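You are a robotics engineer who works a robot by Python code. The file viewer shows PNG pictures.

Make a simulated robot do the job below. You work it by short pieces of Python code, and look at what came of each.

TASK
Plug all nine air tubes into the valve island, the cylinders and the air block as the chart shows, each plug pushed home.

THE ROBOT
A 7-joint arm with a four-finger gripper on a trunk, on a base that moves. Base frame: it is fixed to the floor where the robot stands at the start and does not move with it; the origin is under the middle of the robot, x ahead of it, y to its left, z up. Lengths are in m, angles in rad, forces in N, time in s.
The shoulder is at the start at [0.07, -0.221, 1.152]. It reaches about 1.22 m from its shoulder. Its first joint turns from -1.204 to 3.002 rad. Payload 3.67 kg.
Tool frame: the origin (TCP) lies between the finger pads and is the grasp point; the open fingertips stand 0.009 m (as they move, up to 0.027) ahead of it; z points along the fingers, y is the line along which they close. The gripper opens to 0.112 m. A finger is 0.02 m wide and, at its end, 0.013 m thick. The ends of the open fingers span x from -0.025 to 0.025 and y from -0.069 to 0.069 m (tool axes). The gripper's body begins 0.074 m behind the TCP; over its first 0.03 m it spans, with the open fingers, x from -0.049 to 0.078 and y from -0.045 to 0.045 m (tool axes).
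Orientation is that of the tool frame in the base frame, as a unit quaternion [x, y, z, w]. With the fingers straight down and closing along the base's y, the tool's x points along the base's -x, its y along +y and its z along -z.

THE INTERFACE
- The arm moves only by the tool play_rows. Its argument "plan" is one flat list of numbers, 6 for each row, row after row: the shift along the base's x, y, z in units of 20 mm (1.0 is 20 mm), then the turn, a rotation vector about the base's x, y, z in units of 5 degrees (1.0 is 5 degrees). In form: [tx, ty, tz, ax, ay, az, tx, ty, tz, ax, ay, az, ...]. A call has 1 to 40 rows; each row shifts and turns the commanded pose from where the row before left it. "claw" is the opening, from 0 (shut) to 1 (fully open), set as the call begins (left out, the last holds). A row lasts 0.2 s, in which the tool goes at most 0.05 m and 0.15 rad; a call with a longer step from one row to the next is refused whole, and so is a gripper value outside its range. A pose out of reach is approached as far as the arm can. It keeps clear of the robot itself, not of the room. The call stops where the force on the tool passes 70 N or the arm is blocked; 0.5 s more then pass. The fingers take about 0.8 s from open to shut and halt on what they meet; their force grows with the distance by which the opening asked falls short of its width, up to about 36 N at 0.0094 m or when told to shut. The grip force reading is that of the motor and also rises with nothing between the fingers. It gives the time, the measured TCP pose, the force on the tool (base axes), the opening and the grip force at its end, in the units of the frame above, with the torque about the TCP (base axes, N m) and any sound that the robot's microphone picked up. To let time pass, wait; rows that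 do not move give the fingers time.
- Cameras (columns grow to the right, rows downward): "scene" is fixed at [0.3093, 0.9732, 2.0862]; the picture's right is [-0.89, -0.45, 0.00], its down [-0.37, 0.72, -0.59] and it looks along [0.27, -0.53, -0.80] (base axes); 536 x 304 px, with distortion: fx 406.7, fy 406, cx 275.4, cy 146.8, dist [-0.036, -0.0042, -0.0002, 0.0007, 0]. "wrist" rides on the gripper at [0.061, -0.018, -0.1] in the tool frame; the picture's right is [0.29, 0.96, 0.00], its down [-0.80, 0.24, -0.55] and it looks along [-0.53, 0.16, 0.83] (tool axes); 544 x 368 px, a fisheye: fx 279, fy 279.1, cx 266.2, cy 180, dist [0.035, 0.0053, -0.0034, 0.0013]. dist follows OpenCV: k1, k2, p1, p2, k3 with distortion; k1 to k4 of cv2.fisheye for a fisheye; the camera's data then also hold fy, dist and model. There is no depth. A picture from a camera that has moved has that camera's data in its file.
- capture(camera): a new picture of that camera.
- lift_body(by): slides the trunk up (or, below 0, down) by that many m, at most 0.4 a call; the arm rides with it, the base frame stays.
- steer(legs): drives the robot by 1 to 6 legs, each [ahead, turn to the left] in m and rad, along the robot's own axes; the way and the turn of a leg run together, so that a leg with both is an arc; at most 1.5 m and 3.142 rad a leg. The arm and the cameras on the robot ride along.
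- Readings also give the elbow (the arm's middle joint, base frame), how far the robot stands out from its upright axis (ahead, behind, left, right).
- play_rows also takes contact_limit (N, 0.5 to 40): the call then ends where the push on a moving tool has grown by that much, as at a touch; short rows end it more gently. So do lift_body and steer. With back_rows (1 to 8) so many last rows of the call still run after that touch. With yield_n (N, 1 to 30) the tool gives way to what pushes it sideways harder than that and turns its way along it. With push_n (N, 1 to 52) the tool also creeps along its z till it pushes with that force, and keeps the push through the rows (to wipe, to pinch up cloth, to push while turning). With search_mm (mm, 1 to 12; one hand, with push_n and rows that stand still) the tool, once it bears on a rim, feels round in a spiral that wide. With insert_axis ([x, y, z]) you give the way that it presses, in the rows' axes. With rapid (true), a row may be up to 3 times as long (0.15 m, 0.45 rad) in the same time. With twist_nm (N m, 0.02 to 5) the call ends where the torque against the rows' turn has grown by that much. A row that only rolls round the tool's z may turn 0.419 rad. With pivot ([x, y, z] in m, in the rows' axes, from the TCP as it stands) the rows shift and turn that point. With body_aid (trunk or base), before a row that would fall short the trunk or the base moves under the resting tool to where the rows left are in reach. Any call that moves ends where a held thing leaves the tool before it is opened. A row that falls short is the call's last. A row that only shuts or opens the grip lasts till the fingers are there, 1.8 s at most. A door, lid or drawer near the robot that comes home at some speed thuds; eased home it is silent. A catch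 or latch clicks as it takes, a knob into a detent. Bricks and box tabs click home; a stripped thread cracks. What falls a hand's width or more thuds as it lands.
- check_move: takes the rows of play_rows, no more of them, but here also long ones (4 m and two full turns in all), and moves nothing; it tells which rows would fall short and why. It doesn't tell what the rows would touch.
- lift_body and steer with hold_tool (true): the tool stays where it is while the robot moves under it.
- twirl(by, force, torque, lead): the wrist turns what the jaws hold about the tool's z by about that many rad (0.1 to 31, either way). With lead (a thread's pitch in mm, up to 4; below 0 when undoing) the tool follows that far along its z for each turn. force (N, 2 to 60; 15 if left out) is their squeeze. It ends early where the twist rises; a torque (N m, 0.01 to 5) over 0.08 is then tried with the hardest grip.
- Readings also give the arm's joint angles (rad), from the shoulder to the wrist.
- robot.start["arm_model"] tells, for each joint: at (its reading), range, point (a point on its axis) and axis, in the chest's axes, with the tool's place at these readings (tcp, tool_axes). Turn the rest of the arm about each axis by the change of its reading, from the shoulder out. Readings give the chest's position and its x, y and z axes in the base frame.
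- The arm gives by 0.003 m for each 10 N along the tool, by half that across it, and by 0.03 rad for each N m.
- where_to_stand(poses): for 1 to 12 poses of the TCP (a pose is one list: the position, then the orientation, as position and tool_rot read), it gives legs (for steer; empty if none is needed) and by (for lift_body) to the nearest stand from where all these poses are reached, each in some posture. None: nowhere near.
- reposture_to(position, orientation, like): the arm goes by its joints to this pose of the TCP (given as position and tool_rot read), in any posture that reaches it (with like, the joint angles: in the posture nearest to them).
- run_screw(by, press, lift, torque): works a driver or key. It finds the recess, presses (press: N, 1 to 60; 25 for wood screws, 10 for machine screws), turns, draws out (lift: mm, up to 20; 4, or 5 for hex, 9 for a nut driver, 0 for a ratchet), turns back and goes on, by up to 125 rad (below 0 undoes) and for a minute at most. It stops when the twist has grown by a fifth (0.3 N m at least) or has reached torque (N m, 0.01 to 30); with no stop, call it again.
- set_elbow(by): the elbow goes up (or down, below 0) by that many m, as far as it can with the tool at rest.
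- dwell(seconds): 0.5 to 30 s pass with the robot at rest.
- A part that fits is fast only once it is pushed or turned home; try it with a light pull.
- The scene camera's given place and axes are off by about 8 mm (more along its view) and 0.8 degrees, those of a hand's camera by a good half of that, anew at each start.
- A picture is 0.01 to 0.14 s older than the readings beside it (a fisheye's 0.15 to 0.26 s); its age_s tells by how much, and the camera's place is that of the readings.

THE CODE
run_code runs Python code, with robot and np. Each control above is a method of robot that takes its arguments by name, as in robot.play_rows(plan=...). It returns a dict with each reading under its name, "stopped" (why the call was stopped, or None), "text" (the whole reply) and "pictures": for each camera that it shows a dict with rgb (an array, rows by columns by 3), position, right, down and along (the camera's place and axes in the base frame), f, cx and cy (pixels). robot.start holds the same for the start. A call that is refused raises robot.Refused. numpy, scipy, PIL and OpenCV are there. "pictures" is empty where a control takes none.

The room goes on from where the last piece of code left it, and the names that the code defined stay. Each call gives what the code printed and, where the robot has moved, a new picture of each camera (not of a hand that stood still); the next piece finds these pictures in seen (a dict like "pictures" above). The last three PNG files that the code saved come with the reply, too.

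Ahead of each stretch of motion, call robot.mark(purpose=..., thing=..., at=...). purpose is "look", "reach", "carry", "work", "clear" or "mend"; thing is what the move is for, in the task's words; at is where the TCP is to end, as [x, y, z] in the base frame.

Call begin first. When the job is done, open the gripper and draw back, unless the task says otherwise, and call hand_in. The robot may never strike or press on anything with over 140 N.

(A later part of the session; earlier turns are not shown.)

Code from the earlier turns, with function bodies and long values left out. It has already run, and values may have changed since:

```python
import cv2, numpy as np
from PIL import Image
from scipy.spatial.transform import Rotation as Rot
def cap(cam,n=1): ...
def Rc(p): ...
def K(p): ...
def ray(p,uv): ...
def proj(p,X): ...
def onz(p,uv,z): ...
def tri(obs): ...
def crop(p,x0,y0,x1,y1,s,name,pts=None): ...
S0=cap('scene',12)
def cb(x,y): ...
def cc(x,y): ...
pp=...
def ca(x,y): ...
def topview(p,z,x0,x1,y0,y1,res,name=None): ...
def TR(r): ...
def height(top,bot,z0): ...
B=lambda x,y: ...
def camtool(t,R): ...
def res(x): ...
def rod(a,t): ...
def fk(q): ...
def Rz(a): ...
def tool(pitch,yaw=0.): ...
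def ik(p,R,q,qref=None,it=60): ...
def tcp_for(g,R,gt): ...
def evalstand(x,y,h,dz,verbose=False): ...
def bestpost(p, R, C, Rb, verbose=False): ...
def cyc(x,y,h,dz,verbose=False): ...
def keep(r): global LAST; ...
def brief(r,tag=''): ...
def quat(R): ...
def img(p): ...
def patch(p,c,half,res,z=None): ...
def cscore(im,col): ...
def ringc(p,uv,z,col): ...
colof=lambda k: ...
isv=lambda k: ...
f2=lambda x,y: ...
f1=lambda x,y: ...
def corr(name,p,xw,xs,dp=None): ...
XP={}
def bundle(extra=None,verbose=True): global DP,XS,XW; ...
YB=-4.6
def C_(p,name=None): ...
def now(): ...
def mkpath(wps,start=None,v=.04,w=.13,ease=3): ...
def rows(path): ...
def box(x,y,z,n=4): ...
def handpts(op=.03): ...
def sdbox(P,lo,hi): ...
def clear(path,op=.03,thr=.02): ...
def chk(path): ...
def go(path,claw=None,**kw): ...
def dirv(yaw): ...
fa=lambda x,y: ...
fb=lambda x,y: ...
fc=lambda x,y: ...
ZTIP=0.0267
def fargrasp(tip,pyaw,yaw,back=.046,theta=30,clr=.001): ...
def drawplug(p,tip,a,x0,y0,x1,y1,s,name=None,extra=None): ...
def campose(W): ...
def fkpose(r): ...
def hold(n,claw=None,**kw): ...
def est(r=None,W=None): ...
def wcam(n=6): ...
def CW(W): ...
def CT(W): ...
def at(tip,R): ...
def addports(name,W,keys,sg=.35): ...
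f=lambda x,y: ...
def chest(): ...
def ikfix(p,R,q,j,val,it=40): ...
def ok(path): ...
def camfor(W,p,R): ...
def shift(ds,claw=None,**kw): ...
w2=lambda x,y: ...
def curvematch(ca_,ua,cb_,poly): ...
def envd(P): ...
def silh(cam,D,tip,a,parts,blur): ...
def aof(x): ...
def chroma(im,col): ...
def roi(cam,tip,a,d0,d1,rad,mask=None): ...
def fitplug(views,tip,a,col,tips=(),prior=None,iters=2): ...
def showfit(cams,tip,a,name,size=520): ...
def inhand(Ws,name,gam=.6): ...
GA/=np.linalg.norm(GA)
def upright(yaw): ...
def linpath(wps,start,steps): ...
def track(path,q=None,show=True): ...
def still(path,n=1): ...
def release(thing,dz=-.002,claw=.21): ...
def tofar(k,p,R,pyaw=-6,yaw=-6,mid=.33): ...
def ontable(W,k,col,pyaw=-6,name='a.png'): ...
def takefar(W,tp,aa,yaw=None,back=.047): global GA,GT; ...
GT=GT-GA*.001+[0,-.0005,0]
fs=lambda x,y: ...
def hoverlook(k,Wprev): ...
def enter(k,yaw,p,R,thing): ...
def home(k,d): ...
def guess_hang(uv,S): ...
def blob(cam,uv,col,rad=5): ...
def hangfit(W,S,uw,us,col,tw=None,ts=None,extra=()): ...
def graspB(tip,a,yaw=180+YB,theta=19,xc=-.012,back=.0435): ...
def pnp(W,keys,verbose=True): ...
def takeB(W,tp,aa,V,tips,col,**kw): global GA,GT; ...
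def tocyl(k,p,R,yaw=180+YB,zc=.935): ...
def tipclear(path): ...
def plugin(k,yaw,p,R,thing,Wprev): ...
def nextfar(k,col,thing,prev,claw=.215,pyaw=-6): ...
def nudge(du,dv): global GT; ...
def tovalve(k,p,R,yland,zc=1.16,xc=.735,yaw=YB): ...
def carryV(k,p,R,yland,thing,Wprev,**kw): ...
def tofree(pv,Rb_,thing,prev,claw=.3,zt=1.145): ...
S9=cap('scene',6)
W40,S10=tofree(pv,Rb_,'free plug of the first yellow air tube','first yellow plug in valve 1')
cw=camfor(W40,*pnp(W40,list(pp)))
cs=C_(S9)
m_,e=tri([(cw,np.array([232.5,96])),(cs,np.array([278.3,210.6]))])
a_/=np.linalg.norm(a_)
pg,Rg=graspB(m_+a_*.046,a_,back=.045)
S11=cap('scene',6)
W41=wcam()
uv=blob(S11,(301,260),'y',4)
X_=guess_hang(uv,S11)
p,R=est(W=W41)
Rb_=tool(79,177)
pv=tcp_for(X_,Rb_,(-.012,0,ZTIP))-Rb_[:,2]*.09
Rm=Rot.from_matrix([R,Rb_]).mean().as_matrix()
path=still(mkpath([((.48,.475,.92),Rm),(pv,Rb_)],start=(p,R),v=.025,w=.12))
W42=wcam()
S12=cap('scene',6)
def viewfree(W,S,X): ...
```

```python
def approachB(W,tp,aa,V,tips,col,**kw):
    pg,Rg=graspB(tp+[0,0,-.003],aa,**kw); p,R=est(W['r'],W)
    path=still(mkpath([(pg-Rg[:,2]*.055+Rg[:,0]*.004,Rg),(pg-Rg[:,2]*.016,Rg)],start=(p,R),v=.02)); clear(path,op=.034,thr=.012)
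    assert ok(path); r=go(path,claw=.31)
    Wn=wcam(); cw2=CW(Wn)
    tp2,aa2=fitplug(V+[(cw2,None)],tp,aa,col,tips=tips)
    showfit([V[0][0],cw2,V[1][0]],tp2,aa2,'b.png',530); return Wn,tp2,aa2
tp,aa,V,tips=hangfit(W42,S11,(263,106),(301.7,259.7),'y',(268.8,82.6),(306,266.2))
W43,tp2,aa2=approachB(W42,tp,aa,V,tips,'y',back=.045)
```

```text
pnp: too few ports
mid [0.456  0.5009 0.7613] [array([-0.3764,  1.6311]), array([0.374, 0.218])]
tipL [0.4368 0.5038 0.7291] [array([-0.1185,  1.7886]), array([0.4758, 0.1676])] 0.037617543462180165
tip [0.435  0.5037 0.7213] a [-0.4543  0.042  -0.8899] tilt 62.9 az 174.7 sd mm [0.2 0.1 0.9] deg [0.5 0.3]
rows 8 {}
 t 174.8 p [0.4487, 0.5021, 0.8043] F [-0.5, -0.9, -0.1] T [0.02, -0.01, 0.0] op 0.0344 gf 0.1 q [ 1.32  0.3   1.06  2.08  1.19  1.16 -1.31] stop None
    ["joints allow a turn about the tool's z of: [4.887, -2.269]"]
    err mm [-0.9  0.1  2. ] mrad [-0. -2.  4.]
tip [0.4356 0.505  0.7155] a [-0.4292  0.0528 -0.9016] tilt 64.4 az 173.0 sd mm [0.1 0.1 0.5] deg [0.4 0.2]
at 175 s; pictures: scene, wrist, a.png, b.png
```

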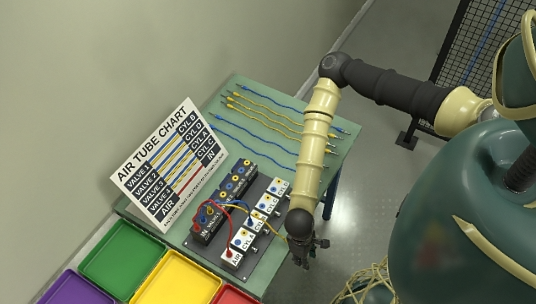

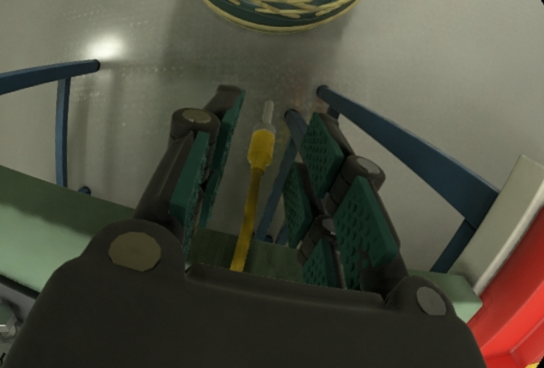

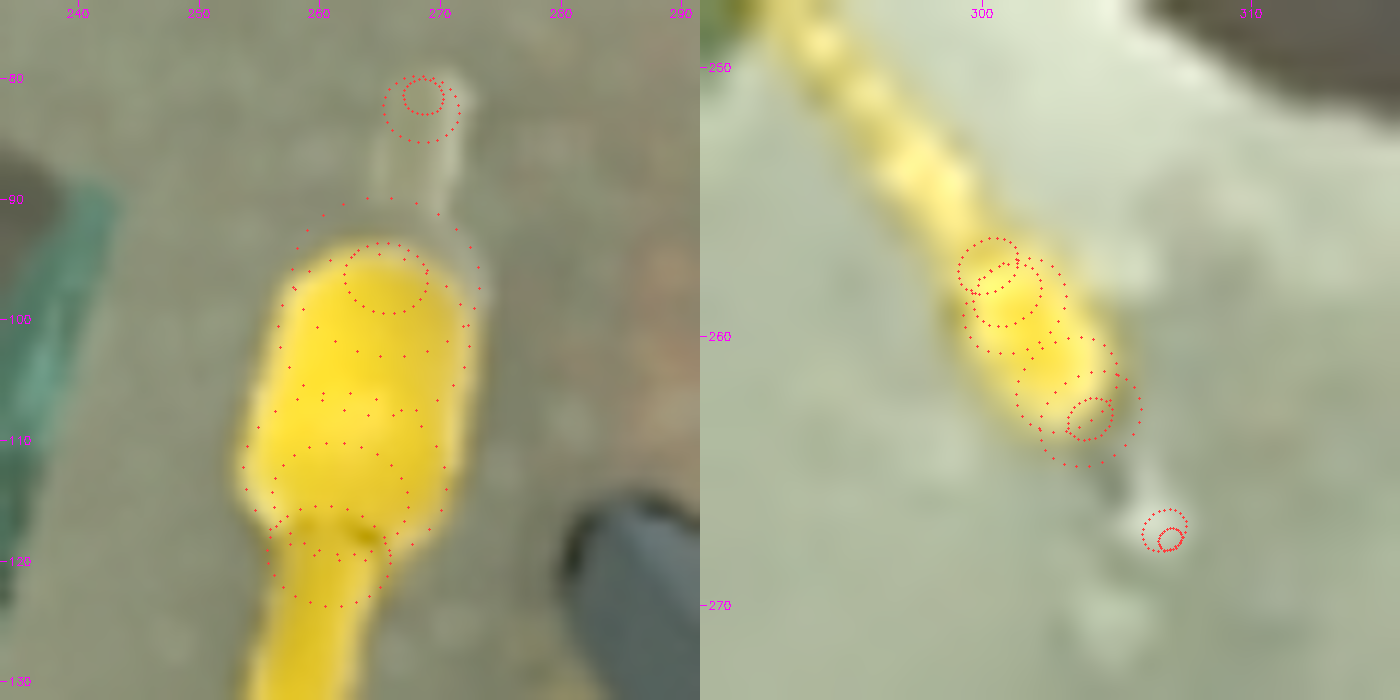

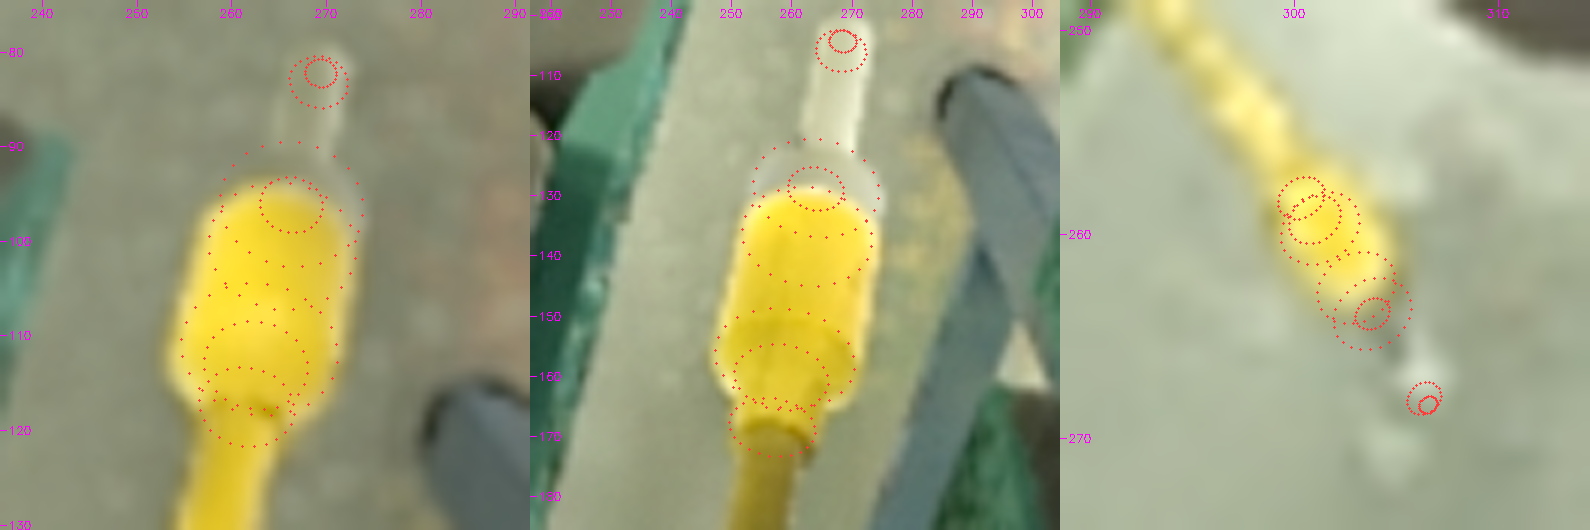

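```python
def refit(Wn,uvtip,tp,aa,V,tips,col):
    cw2=CW(Wn); tp2,aa2=fitplug(V+[(cw2,None)],tp,aa,col,tips=tips+[(cw2,np.array(uvtip,float),.15)]); return tp2+[0,0,.0013],aa2
tp2,aa2=refit(W43,(268.5,104.0),tp2,aa2,V,tips,'y')
W44,p,R=takeB(W43,tp2,aa2,V,tips,'y',back=.0445); print(GT,GA,'crossing',(GT[2]-ZTIP)/GA[2])
```

```text
tip [0.4346 0.5049 0.7157] a [-0.4502  0.0509 -0.8915] tilt 63.1 az 173.6 sd mm [0.2 0.1 0.5] deg [0.2 0.1]
rows 3 {}
 t 176.1 p [0.4476, 0.5009, 0.7841] F [0.4, 0.0, 0.2] T [-0.01, 0.0, 0.02] op 0.0344 gf 0.1 q [ 1.29  0.3   1.05  2.06  1.15  1.14 -1.31] stop None
    ["joints allow a turn about the tool's z of: [5.061, -2.269]"]
    err mm [ 1.1 -2.1 -0.7] mrad [ 1. -2.  2.]
 t 176.8 p [0.4477, 0.5007, 0.784] F [0.1, 0.9, -0.4] T [-0.02, 0.01, -0.02] op 0.0142 gf 35.8 q [ 1.29  0.31  1.05  2.06  1.15  1.14 -1.31] stop None
    ['mean force: [-0.02, 0.22, -0.21]', "joints allow a turn about the tool's z of: [5.061, -2.269]"]
tip [0.0024 0.0001 0.0681] a [0.3276 0.0038 0.9448] tilt -70.9 az 0.7 sd mm [0.1 0.1 0.2] deg [0.2 0.2]
before close [0.0033 0.0008 0.0683] [ 0.3269 -0.0007  0.9451] -> [0.0024 0.0001 0.0681] [0.3276 0.0038 0.9448]
[0.0024 0.0002 0.0681] [0.3276 0.0038 0.9448] crossing 0.043870936290292845
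at 177 s; pictures: scene, wrist, a.png
```

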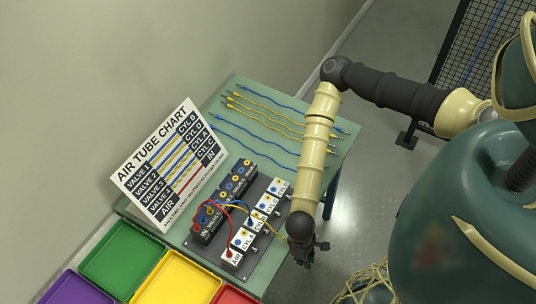

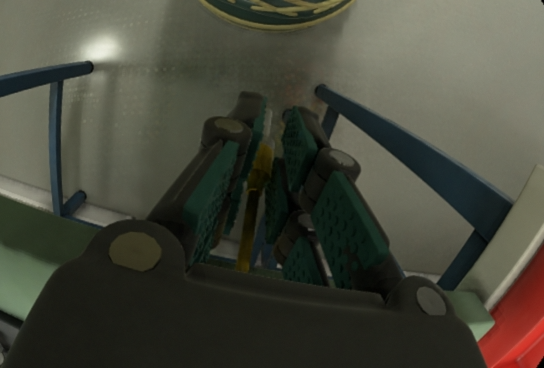

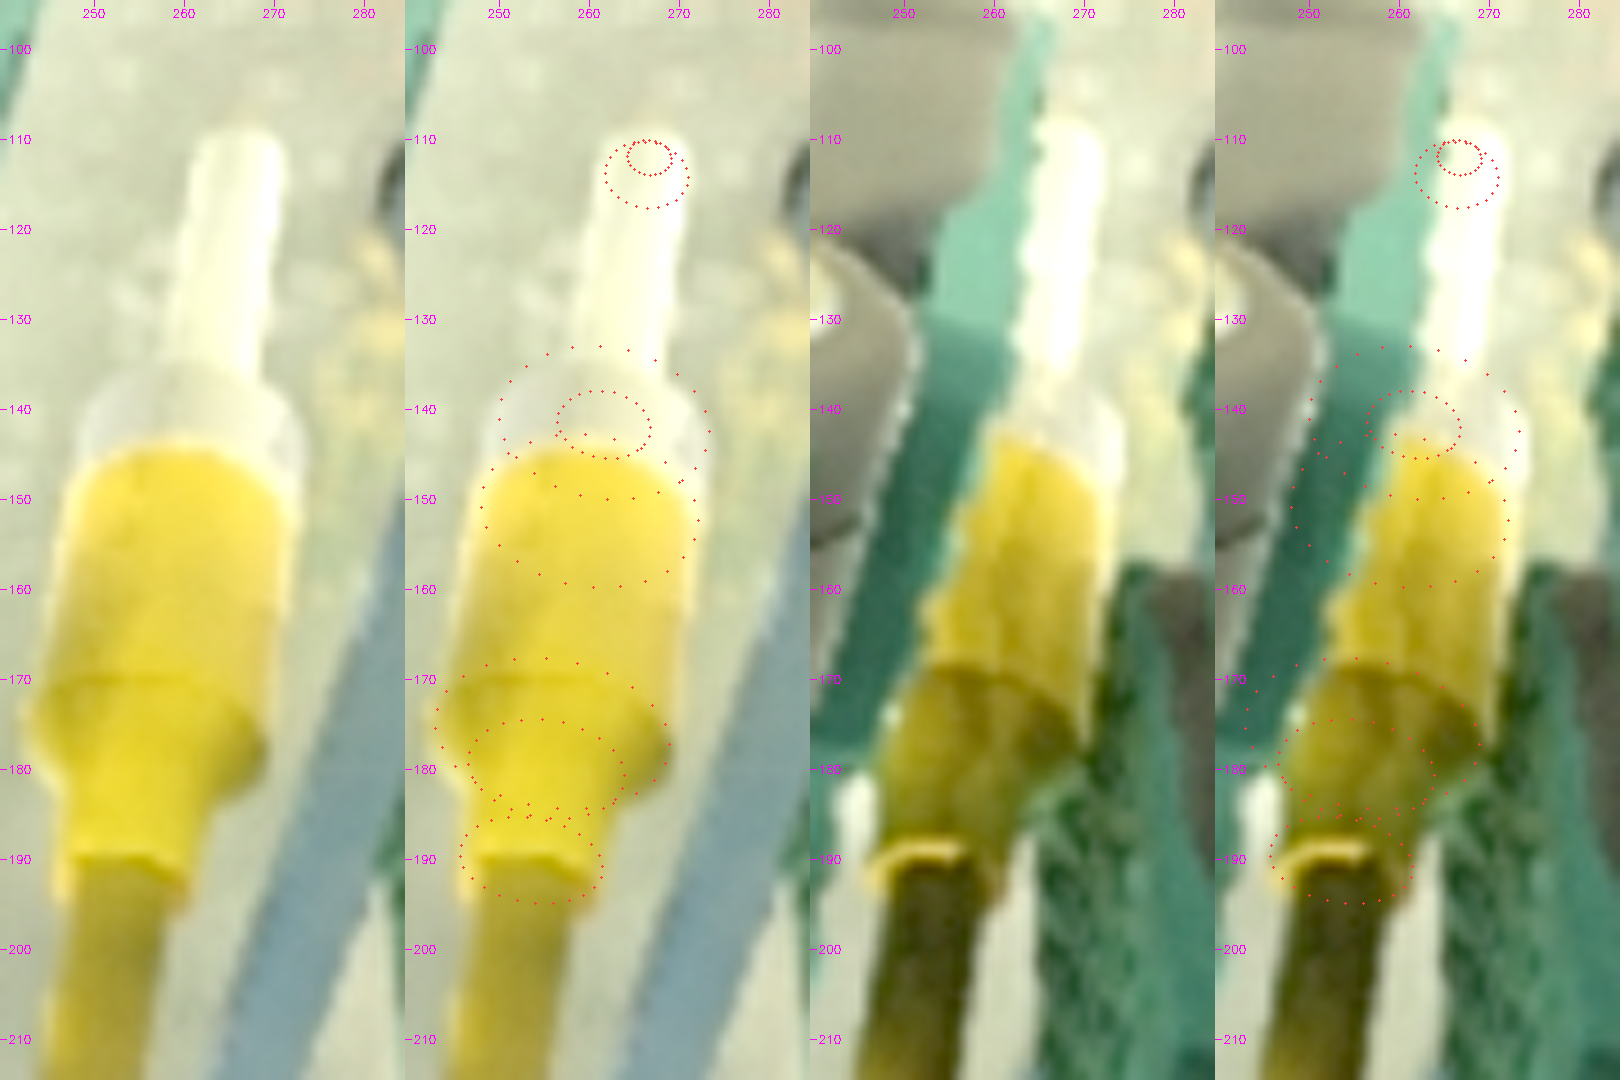

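```python
nudge(.9,-2.2); GA=np.array([np.sin(np.radians(19.9)),.004,np.cos(np.radians(19.9))]); GA/=np.linalg.norm(GA)
def carryC(k,p,R,thing,Wprev,wp=None,**kw):
    wp=wp or tocyl(k,p,R,**kw); path=still(mkpath(wp,start=(p,R),v=.03)); clear(path,op=.014,thr=.012); tipclear(path); track(path)
    robot.mark(purpose='carry',thing=thing,at=[float(v) for v in wp[-1][0]])
    assert ok(path); r=go(path)
    return hoverlook(k,Wprev)
W45,p,R=carryC('By',p,R,'first yellow air tube to the yellow port of cylinder B',W44)
```

```text
GT [0.0039 0.0003 0.0686]
rows 16 {}
tip clearance {'cyl': 0.02}
q min [ 1.3   0.31  1.05  2.08  1.    1.16 -1.3 ] max [ 1.63  0.38  1.19  2.32  1.17  1.35 -1.13] end [ 1.6   0.37  1.14  2.15  1.    1.3  -1.27]
 t 180.6 p [0.6205, 0.4686, 0.963] F [-0.1, 0.1, -0.1] T [0.0, -0.03, -0.01] op 0.0142 gf 36.0 q [ 1.59  0.37  1.14  2.15  0.99  1.3  -1.26] stop None
    ["joints allow a turn about the tool's z of: [5.061, -2.443]"]
    err mm [-1.5  0.4 -1.2] mrad [ 2. -3. -3.]
pnp ['4b', '4y', 'Ab', 'Ay', 'Cb', 'Cy', 'Db', 'Dy'] shift mm [-0.27 -0.11  0.1 ] mrad [-0.4  0.1  0.1] px [0.1 0.1 0.  0.  0.  0.  0.1 0.1]
tip [-1.2993  0.4659 18.6777] [ 0.0031  0.0011 -1.    ] tip px [[267.3993 111.0621]]
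at 181 s; pictures: scene, wrist, a.png, b.png
```

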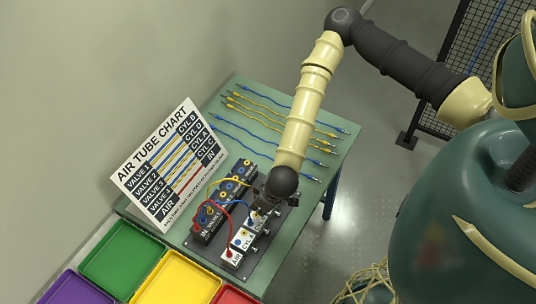

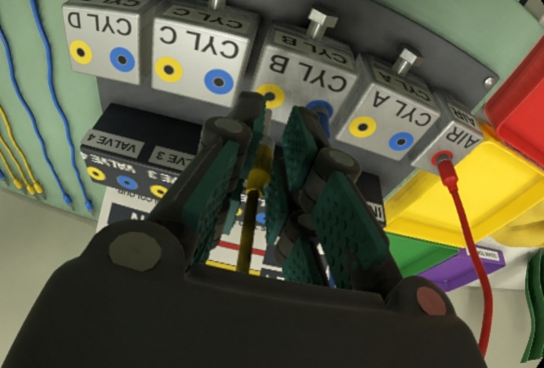

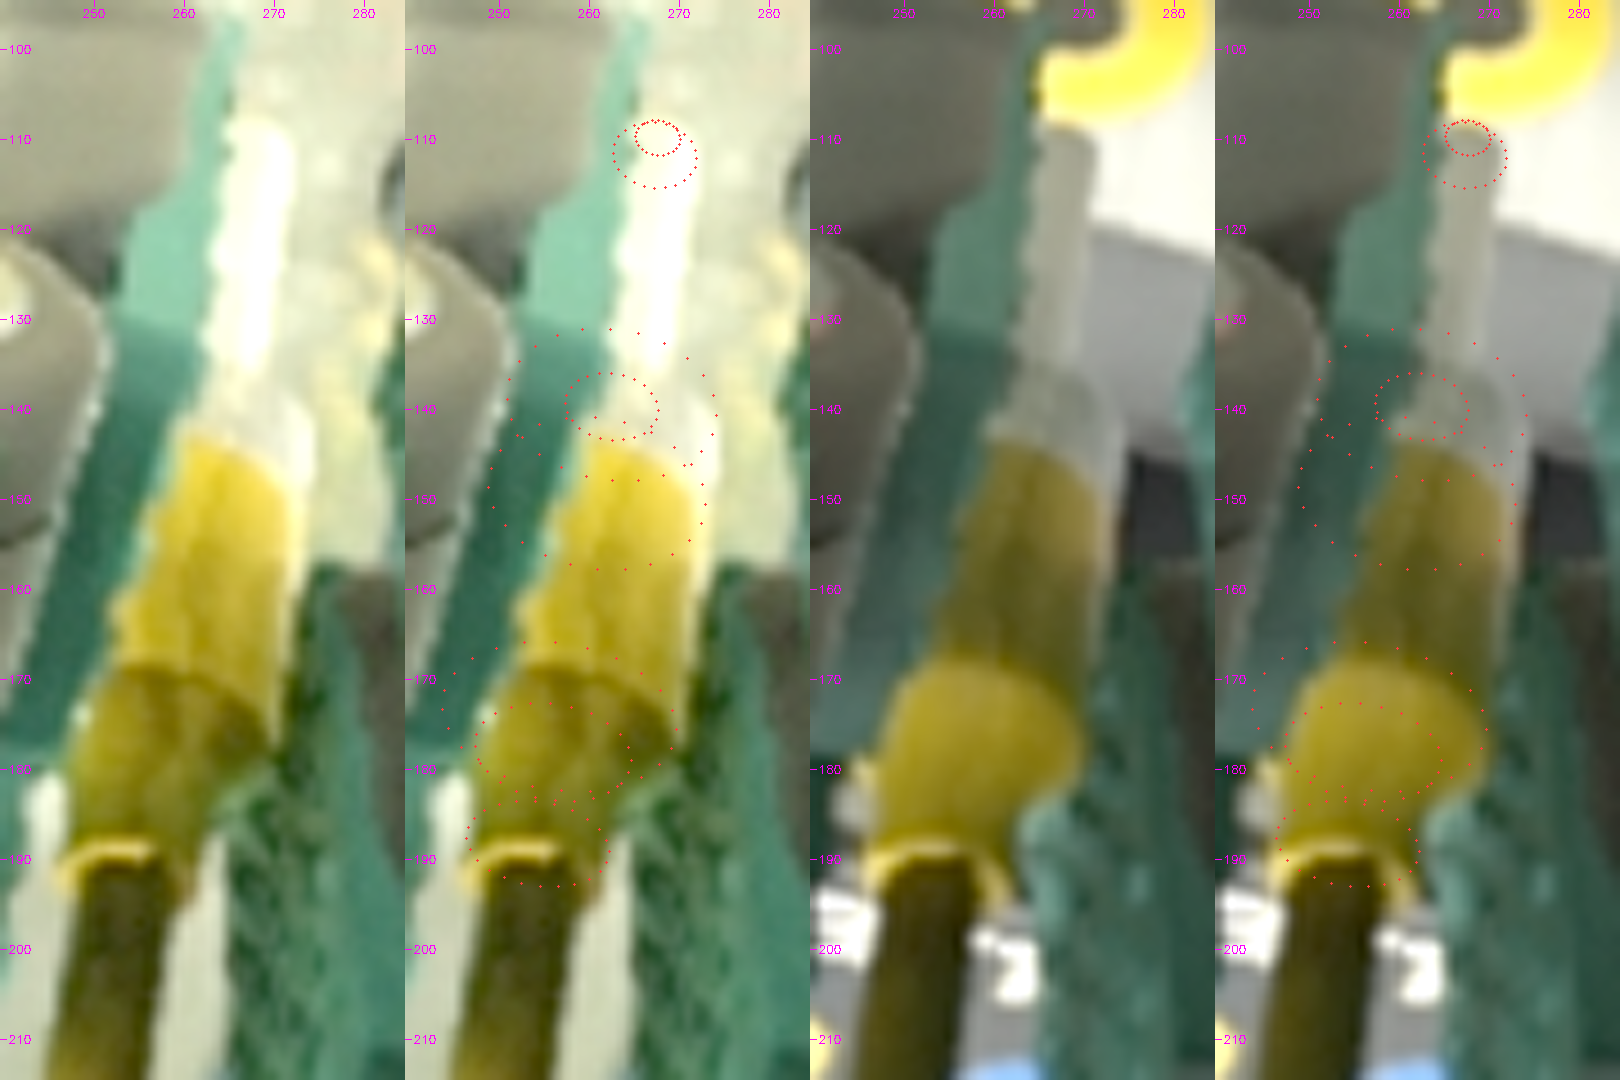

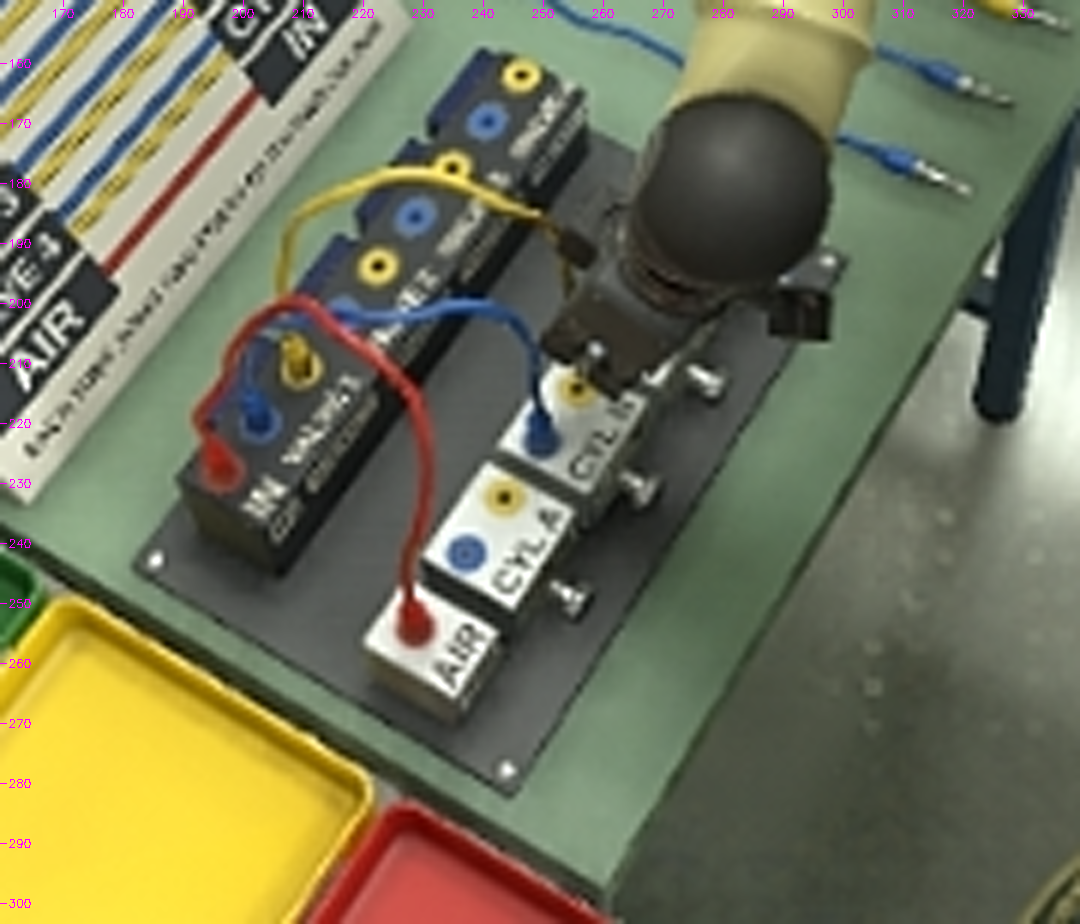

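```python
nudge(-.3,.4)
snap,W46,p,R=plugin('By',180+YB,p,R,'second yellow plug into the yellow port of cylinder B',W45)
```

```text
GT [0.0036 0.0003 0.0685]
 t 182.5 p [0.6229, 0.4685, 0.9344] F [0.3, 0.6, 0.2] T [0.04, -0.05, 0.04] op 0.0142 gf 35.9 q [ 1.56  0.36  1.11  2.12  0.96  1.27 -1.27] stop None
    ["joints allow a turn about the tool's z of: [5.585, -2.443]"]
    err mm [1.2 0.2 1.4] mrad [1. 5. 7.]
tip [ 0.8619 -0.0331 -8.5738]
 t 184.2 p [0.6223, 0.4698, 0.9141] F [-0.7, -1.1, 13.7] T [-0.03, -0.22, -0.01] op 0.0142 gf 35.9 q [ 1.53  0.35  1.09  2.1   0.91  1.27 -1.25] stop None
    ["joints allow a turn about the tool's z of: [5.585, -2.618]", 'heard: snap']
SNAP tip [  1.0774   0.0617 -29.2778] corner [-33.3615   2.5838   2.5917]
 t 185.1 p [0.6227, 0.4686, 0.9145] F [-3.4, 0.6, -7.1] T [0.0, 0.18, 0.01] op 0.0142 gf 36.1 q [ 1.53  0.35  1.1   2.09  0.94  1.26 -1.27] stop None
    ['mean force: [-2.33, -0.1, -7.05]', "joints allow a turn about the tool's z of: [5.585, -2.618]"]
pulled: tip [  0.9716   0.0655 -29.5904]
at 185 s; pictures: scene, wrist, a.png
```

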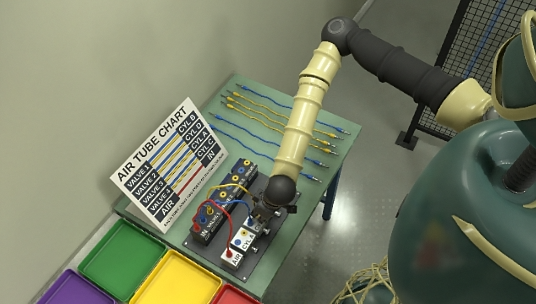

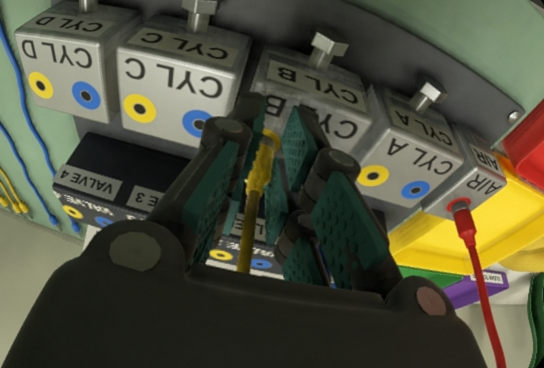

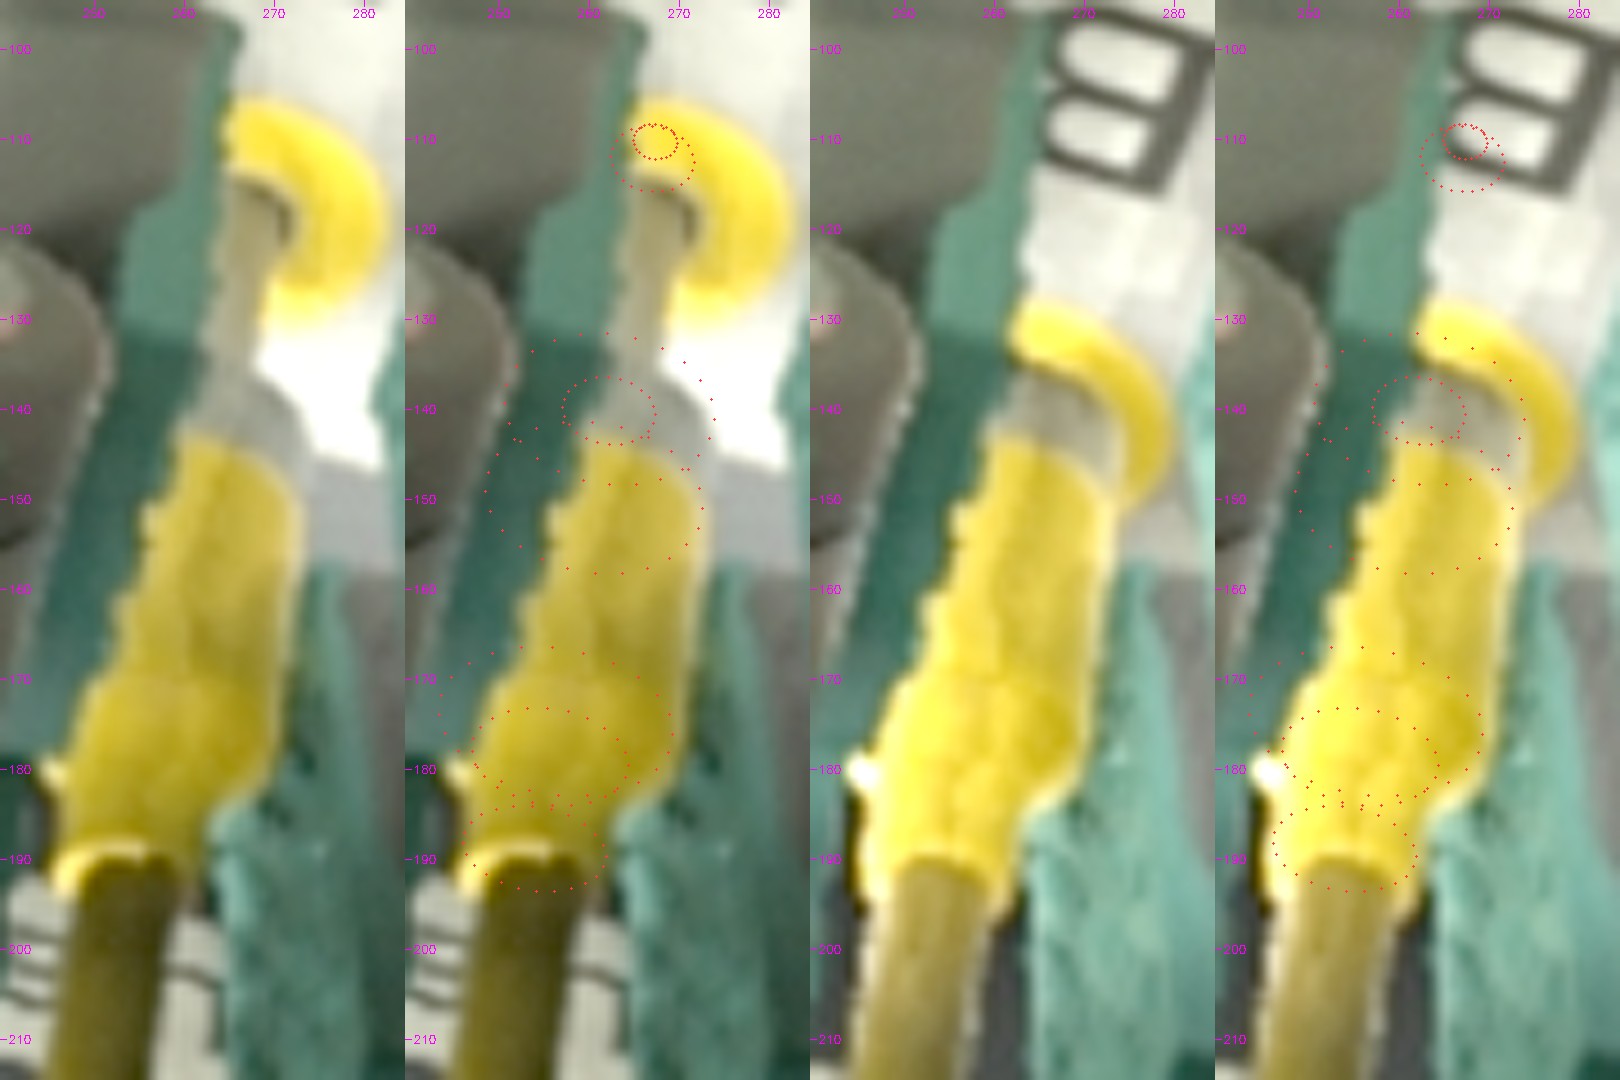

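```python
def refit(Wn,uvtip,tp,aa,V,tips,col):
    cw2=CW(Wn); tp2,aa2=fitplug(V+[(cw2,None)],tp,aa,col,tips=tips+[(cw2,np.array(uvtip,float),.15)]); return tp2+[0,0,.0022],aa2
W47,tp,aa=nextfar('f8','b','far plug of the second blue air tube','second yellow plug in cylinder B',claw=.21)
```

```text
t 186.0 p [0.6227, 0.4702, 0.9166] F [0.0, -0.3, 0.3] T [-0.03, -0.05, 0.01] op 0.0227 gf 0.0 q [ 1.53  0.35  1.1   2.1   0.93  1.26 -1.26] stop None
    ["joints allow a turn about the tool's z of: [5.585, -2.618]"]
rows 35 {('tips', 'cyl'): (0.0041, 0)}
q min [ 1.09  0.36  1.1   1.45  0.05  0.79 -1.25] max [1.66 1.08 1.56 2.29 1.47 1.37 1.54] end [1.09 0.64 1.56 1.45 0.05 0.79 1.54]
 t 193.3 p [0.979, 0.1788, 0.8685] F [-0.3, 0.4, 0.6] T [0.01, -0.02, 0.01] op 0.0234 gf 0.1 q [1.09 0.64 1.56 1.46 0.04 0.78 1.54] stop None
    ["joints allow a turn about the tool's z of: [2.269, -6.283]"]
    err mm [-0.5 -1.4 -1. ] mrad [ 8. -1.  7.]
tip [1.0404 0.173  0.8259] a [ 0.9945 -0.1048 -0.0001] tilt 0.0 az 354.0 sd mm [0.1 0.1 0.1] deg [0.1 0.2]
moved [-1.3672 -0.6407  0.1583]
at 193 s; pictures: scene, wrist, a.png
```

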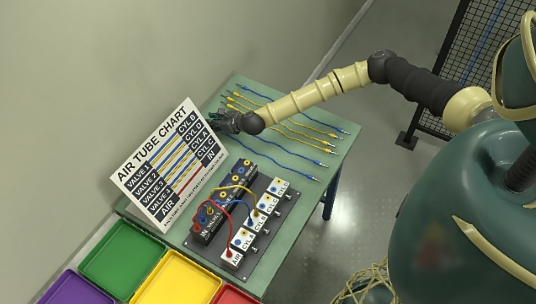

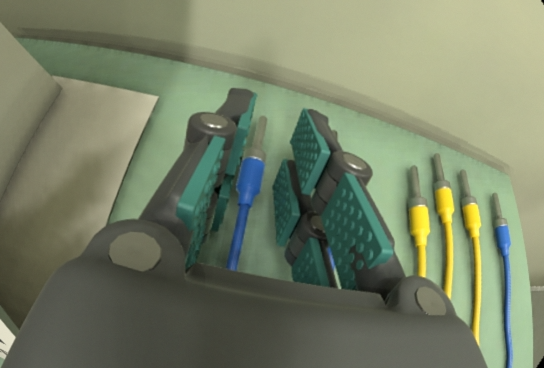

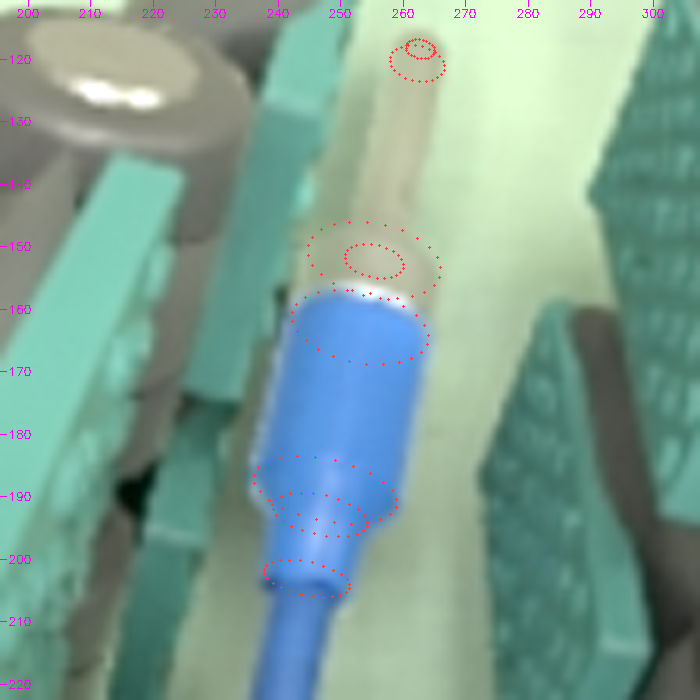

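```python
W48,p,R=takefar(W47,tp,aa,back=.048); nudge(.5,-1.5)
def lowcarry(k,p,R):
    t0=p+R@GT; y0=t0[1]; P=XP[k]; Ri=upright(YB)
    return [at(t0+[-.008,-.004,.04],tool(31,-8)),at((.965,y0+.0,.96),tool(42,-15)),at((.865,max(y0+.07,.22),1.03),tool(78,-15)),at((P[0]+.03,P[1]-.085,1.01),tool(110,-8)),at(P+[.004,-.012,.055],Ri),at(P+[0,0,.02],Ri)]
def carryV2(k,wp,p,R,thing,Wprev):
    path=still(mkpath(wp,start=(p,R),v=.03,w=.125,ease=4)); clear(path,op=.014,thr=.015); tipclear(path); Q=track(path)
    robot.mark(purpose='carry',thing=thing,at=[float(v) for v in wp[-1][0]])
    assert len(Q)<=40 and Q[:,5].min()>.2 and ok(path)
    r=go(path); print('elbow',r['elbow'])
    return hoverlook(k,Wprev)
W49,p,R=carryV2('2b',lowcarry('2b',p,R),p,R,'second blue air tube to the blue port of valve 2',W48)
```

```text
t 194.4 p [0.9827, 0.1784, 0.8554] F [-0.3, 0.4, 0.4] T [0.04, -0.01, 0.0] op 0.0234 gf 0.0 q [1.08 0.63 1.55 1.43 0.04 0.78 1.54] stop None
    ["joints allow a turn about the tool's z of: [2.269, -6.283]"]
    err mm [ 0.6 -0.8  0.1] mrad [ 2.  8. -2.]
 t 195.1 p [0.9829, 0.178, 0.855] F [0.0, 0.0, 0.4] T [-0.02, -0.01, -0.01] op 0.0134 gf 35.6 q [1.08 0.62 1.55 1.42 0.03 0.78 1.55] stop None
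    ['mean force: [-0.2, 0.14, -0.23]', "joints allow a turn about the tool's z of: [2.269, -6.283]"]
GT [ 0.0035 -0.001   0.0648] GA [ 0.5029 -0.0043  0.8643]
GT [0.0044 0.     0.0651]
rows 25 {('tips', 'table'): (0.0008, 0)}
tip clearance {'table': 0.007, 'valve': 0.02}
q min [1.09 0.15 1.55 1.15 0.05 0.79 0.98] max [1.43 0.74 1.71 1.77 1.75 1.83 1.54] end [1.29 0.15 1.66 1.15 1.73 1.8  0.98]
 t 200.4 p [0.8009, 0.4927, 0.9767] F [0.1, 0.1, -0.2] T [-0.02, -0.03, -0.02] op 0.0134 gf 36.1 q [1.35 0.16 1.55 1.16 1.82 1.73 0.98] stop None
    ["joints allow a turn about the tool's z of: [2.094, -4.014]"]
    err mm [-1.6  2.  -0.2] mrad [ 0. -5. -3.]
elbow [0.5836, 0.1392, 1.2378]
pnp ['2b', '2y', '3b', '3y', '4b', '4y', 'Ab', 'Dy'] shift mm [ 1.06 -0.53  0.18] mrad [-1.1 -0.4  1.5] px [0.4 0.1 0.3 0.2 0.3 0.1 0.  0.1]
tip [-0.0331  1.4921 20.1641] [ 0.0038 -0.0002 -1.    ] tip px [[267.1971 111.9872]]
at 200 s; pictures: scene, wrist, a.png, b.png
```

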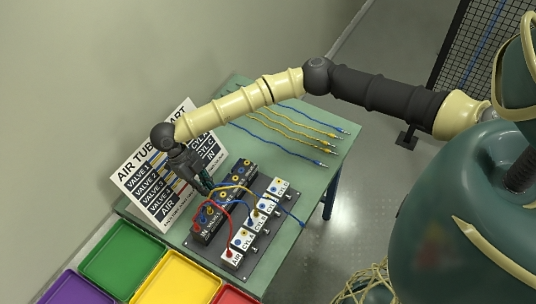

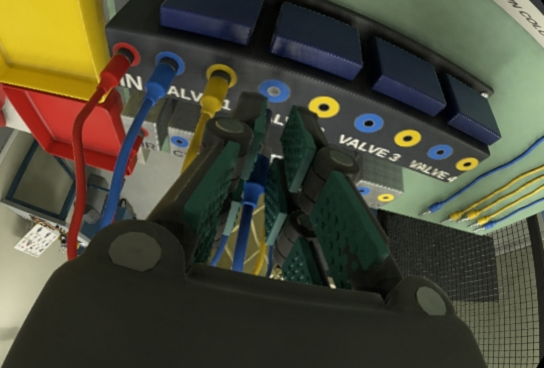

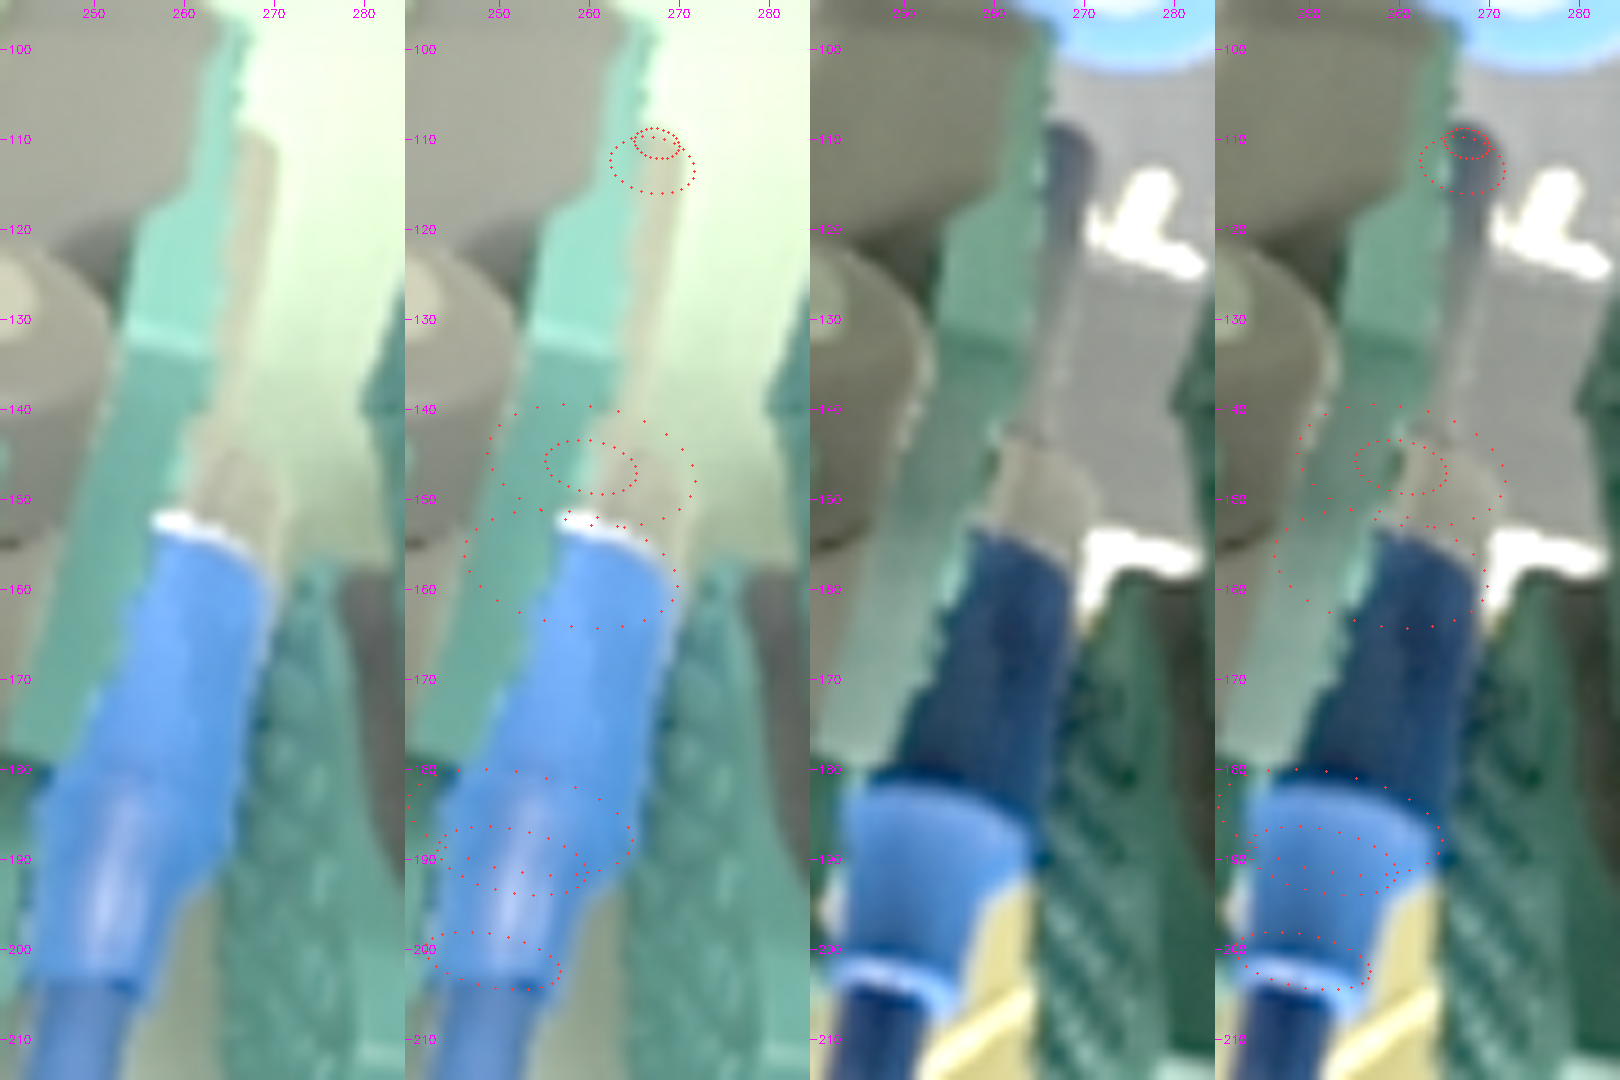

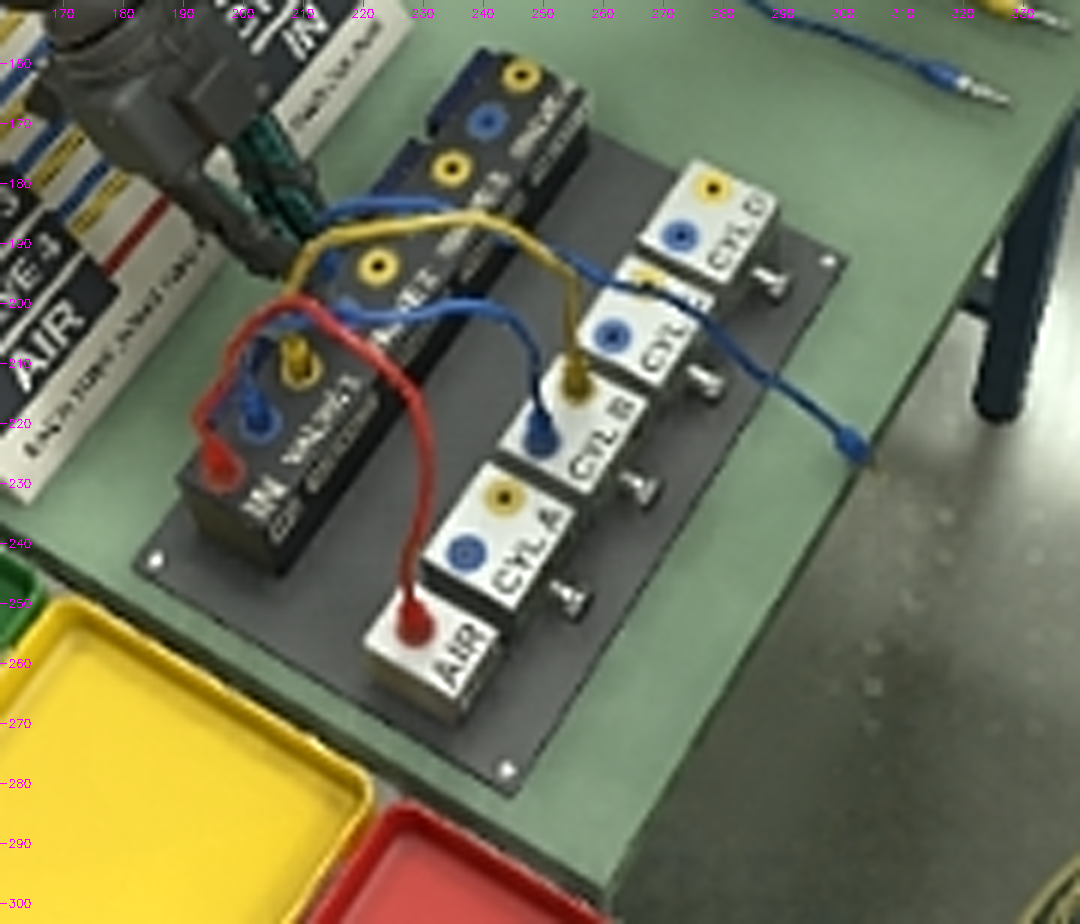

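```python
nudge(-.4,-.3)
snap,W50,p,R=plugin('2b',YB,p,R,'blue plug into the blue port of valve 2',W49)
S=cap('scene',4); crop(S,190,150,340,290,7,'b.png');
```

```text
GT [ 0.0045 -0.0002  0.0652]
 t 202.3 p [0.8017, 0.4898, 0.947] F [-0.5, 3.5, 3.3] T [0.22, 0.04, -0.09] op 0.0134 gf 35.7 q [1.31 0.15 1.56 1.13 1.79 1.72 0.95] stop None
    ["joints allow a turn about the tool's z of: [2.094, -3.84]"]
    err mm [-0.8 -0.6  1. ] mrad [ 5. -5. -6.]
tip [-0.8002 -0.0538 -8.8605]
 t 204.1 p [0.8021, 0.4906, 0.9269] F [-0.6, 1.7, 15.9] T [0.11, 0.5, -0.06] op 0.0134 gf 35.7 q [1.29 0.14 1.54 1.09 1.78 1.71 0.93] stop None
    ["joints allow a turn about the tool's z of: [2.094, -3.84]", 'heard: snap']
SNAP tip [ -1.1261  -0.0717 -28.864 ] corner [35.9912 -3.5452 -6.2914]
 t 205.4 p [0.8017, 0.4906, 0.9281] F [0.4, 2.7, -4.5] T [0.11, -0.04, -0.07] op 0.0134 gf 36.1 q [1.3  0.14 1.54 1.12 1.78 1.7  0.94] stop None
    ['mean force: [0.8, 3.11, -3.78]', "joints allow a turn about the tool's z of: [2.094, -3.84]"]
pulled: tip [ -0.7829   0.0975 -28.6681]
at 205 s; pictures: scene, wrist, a.png, b.png
```

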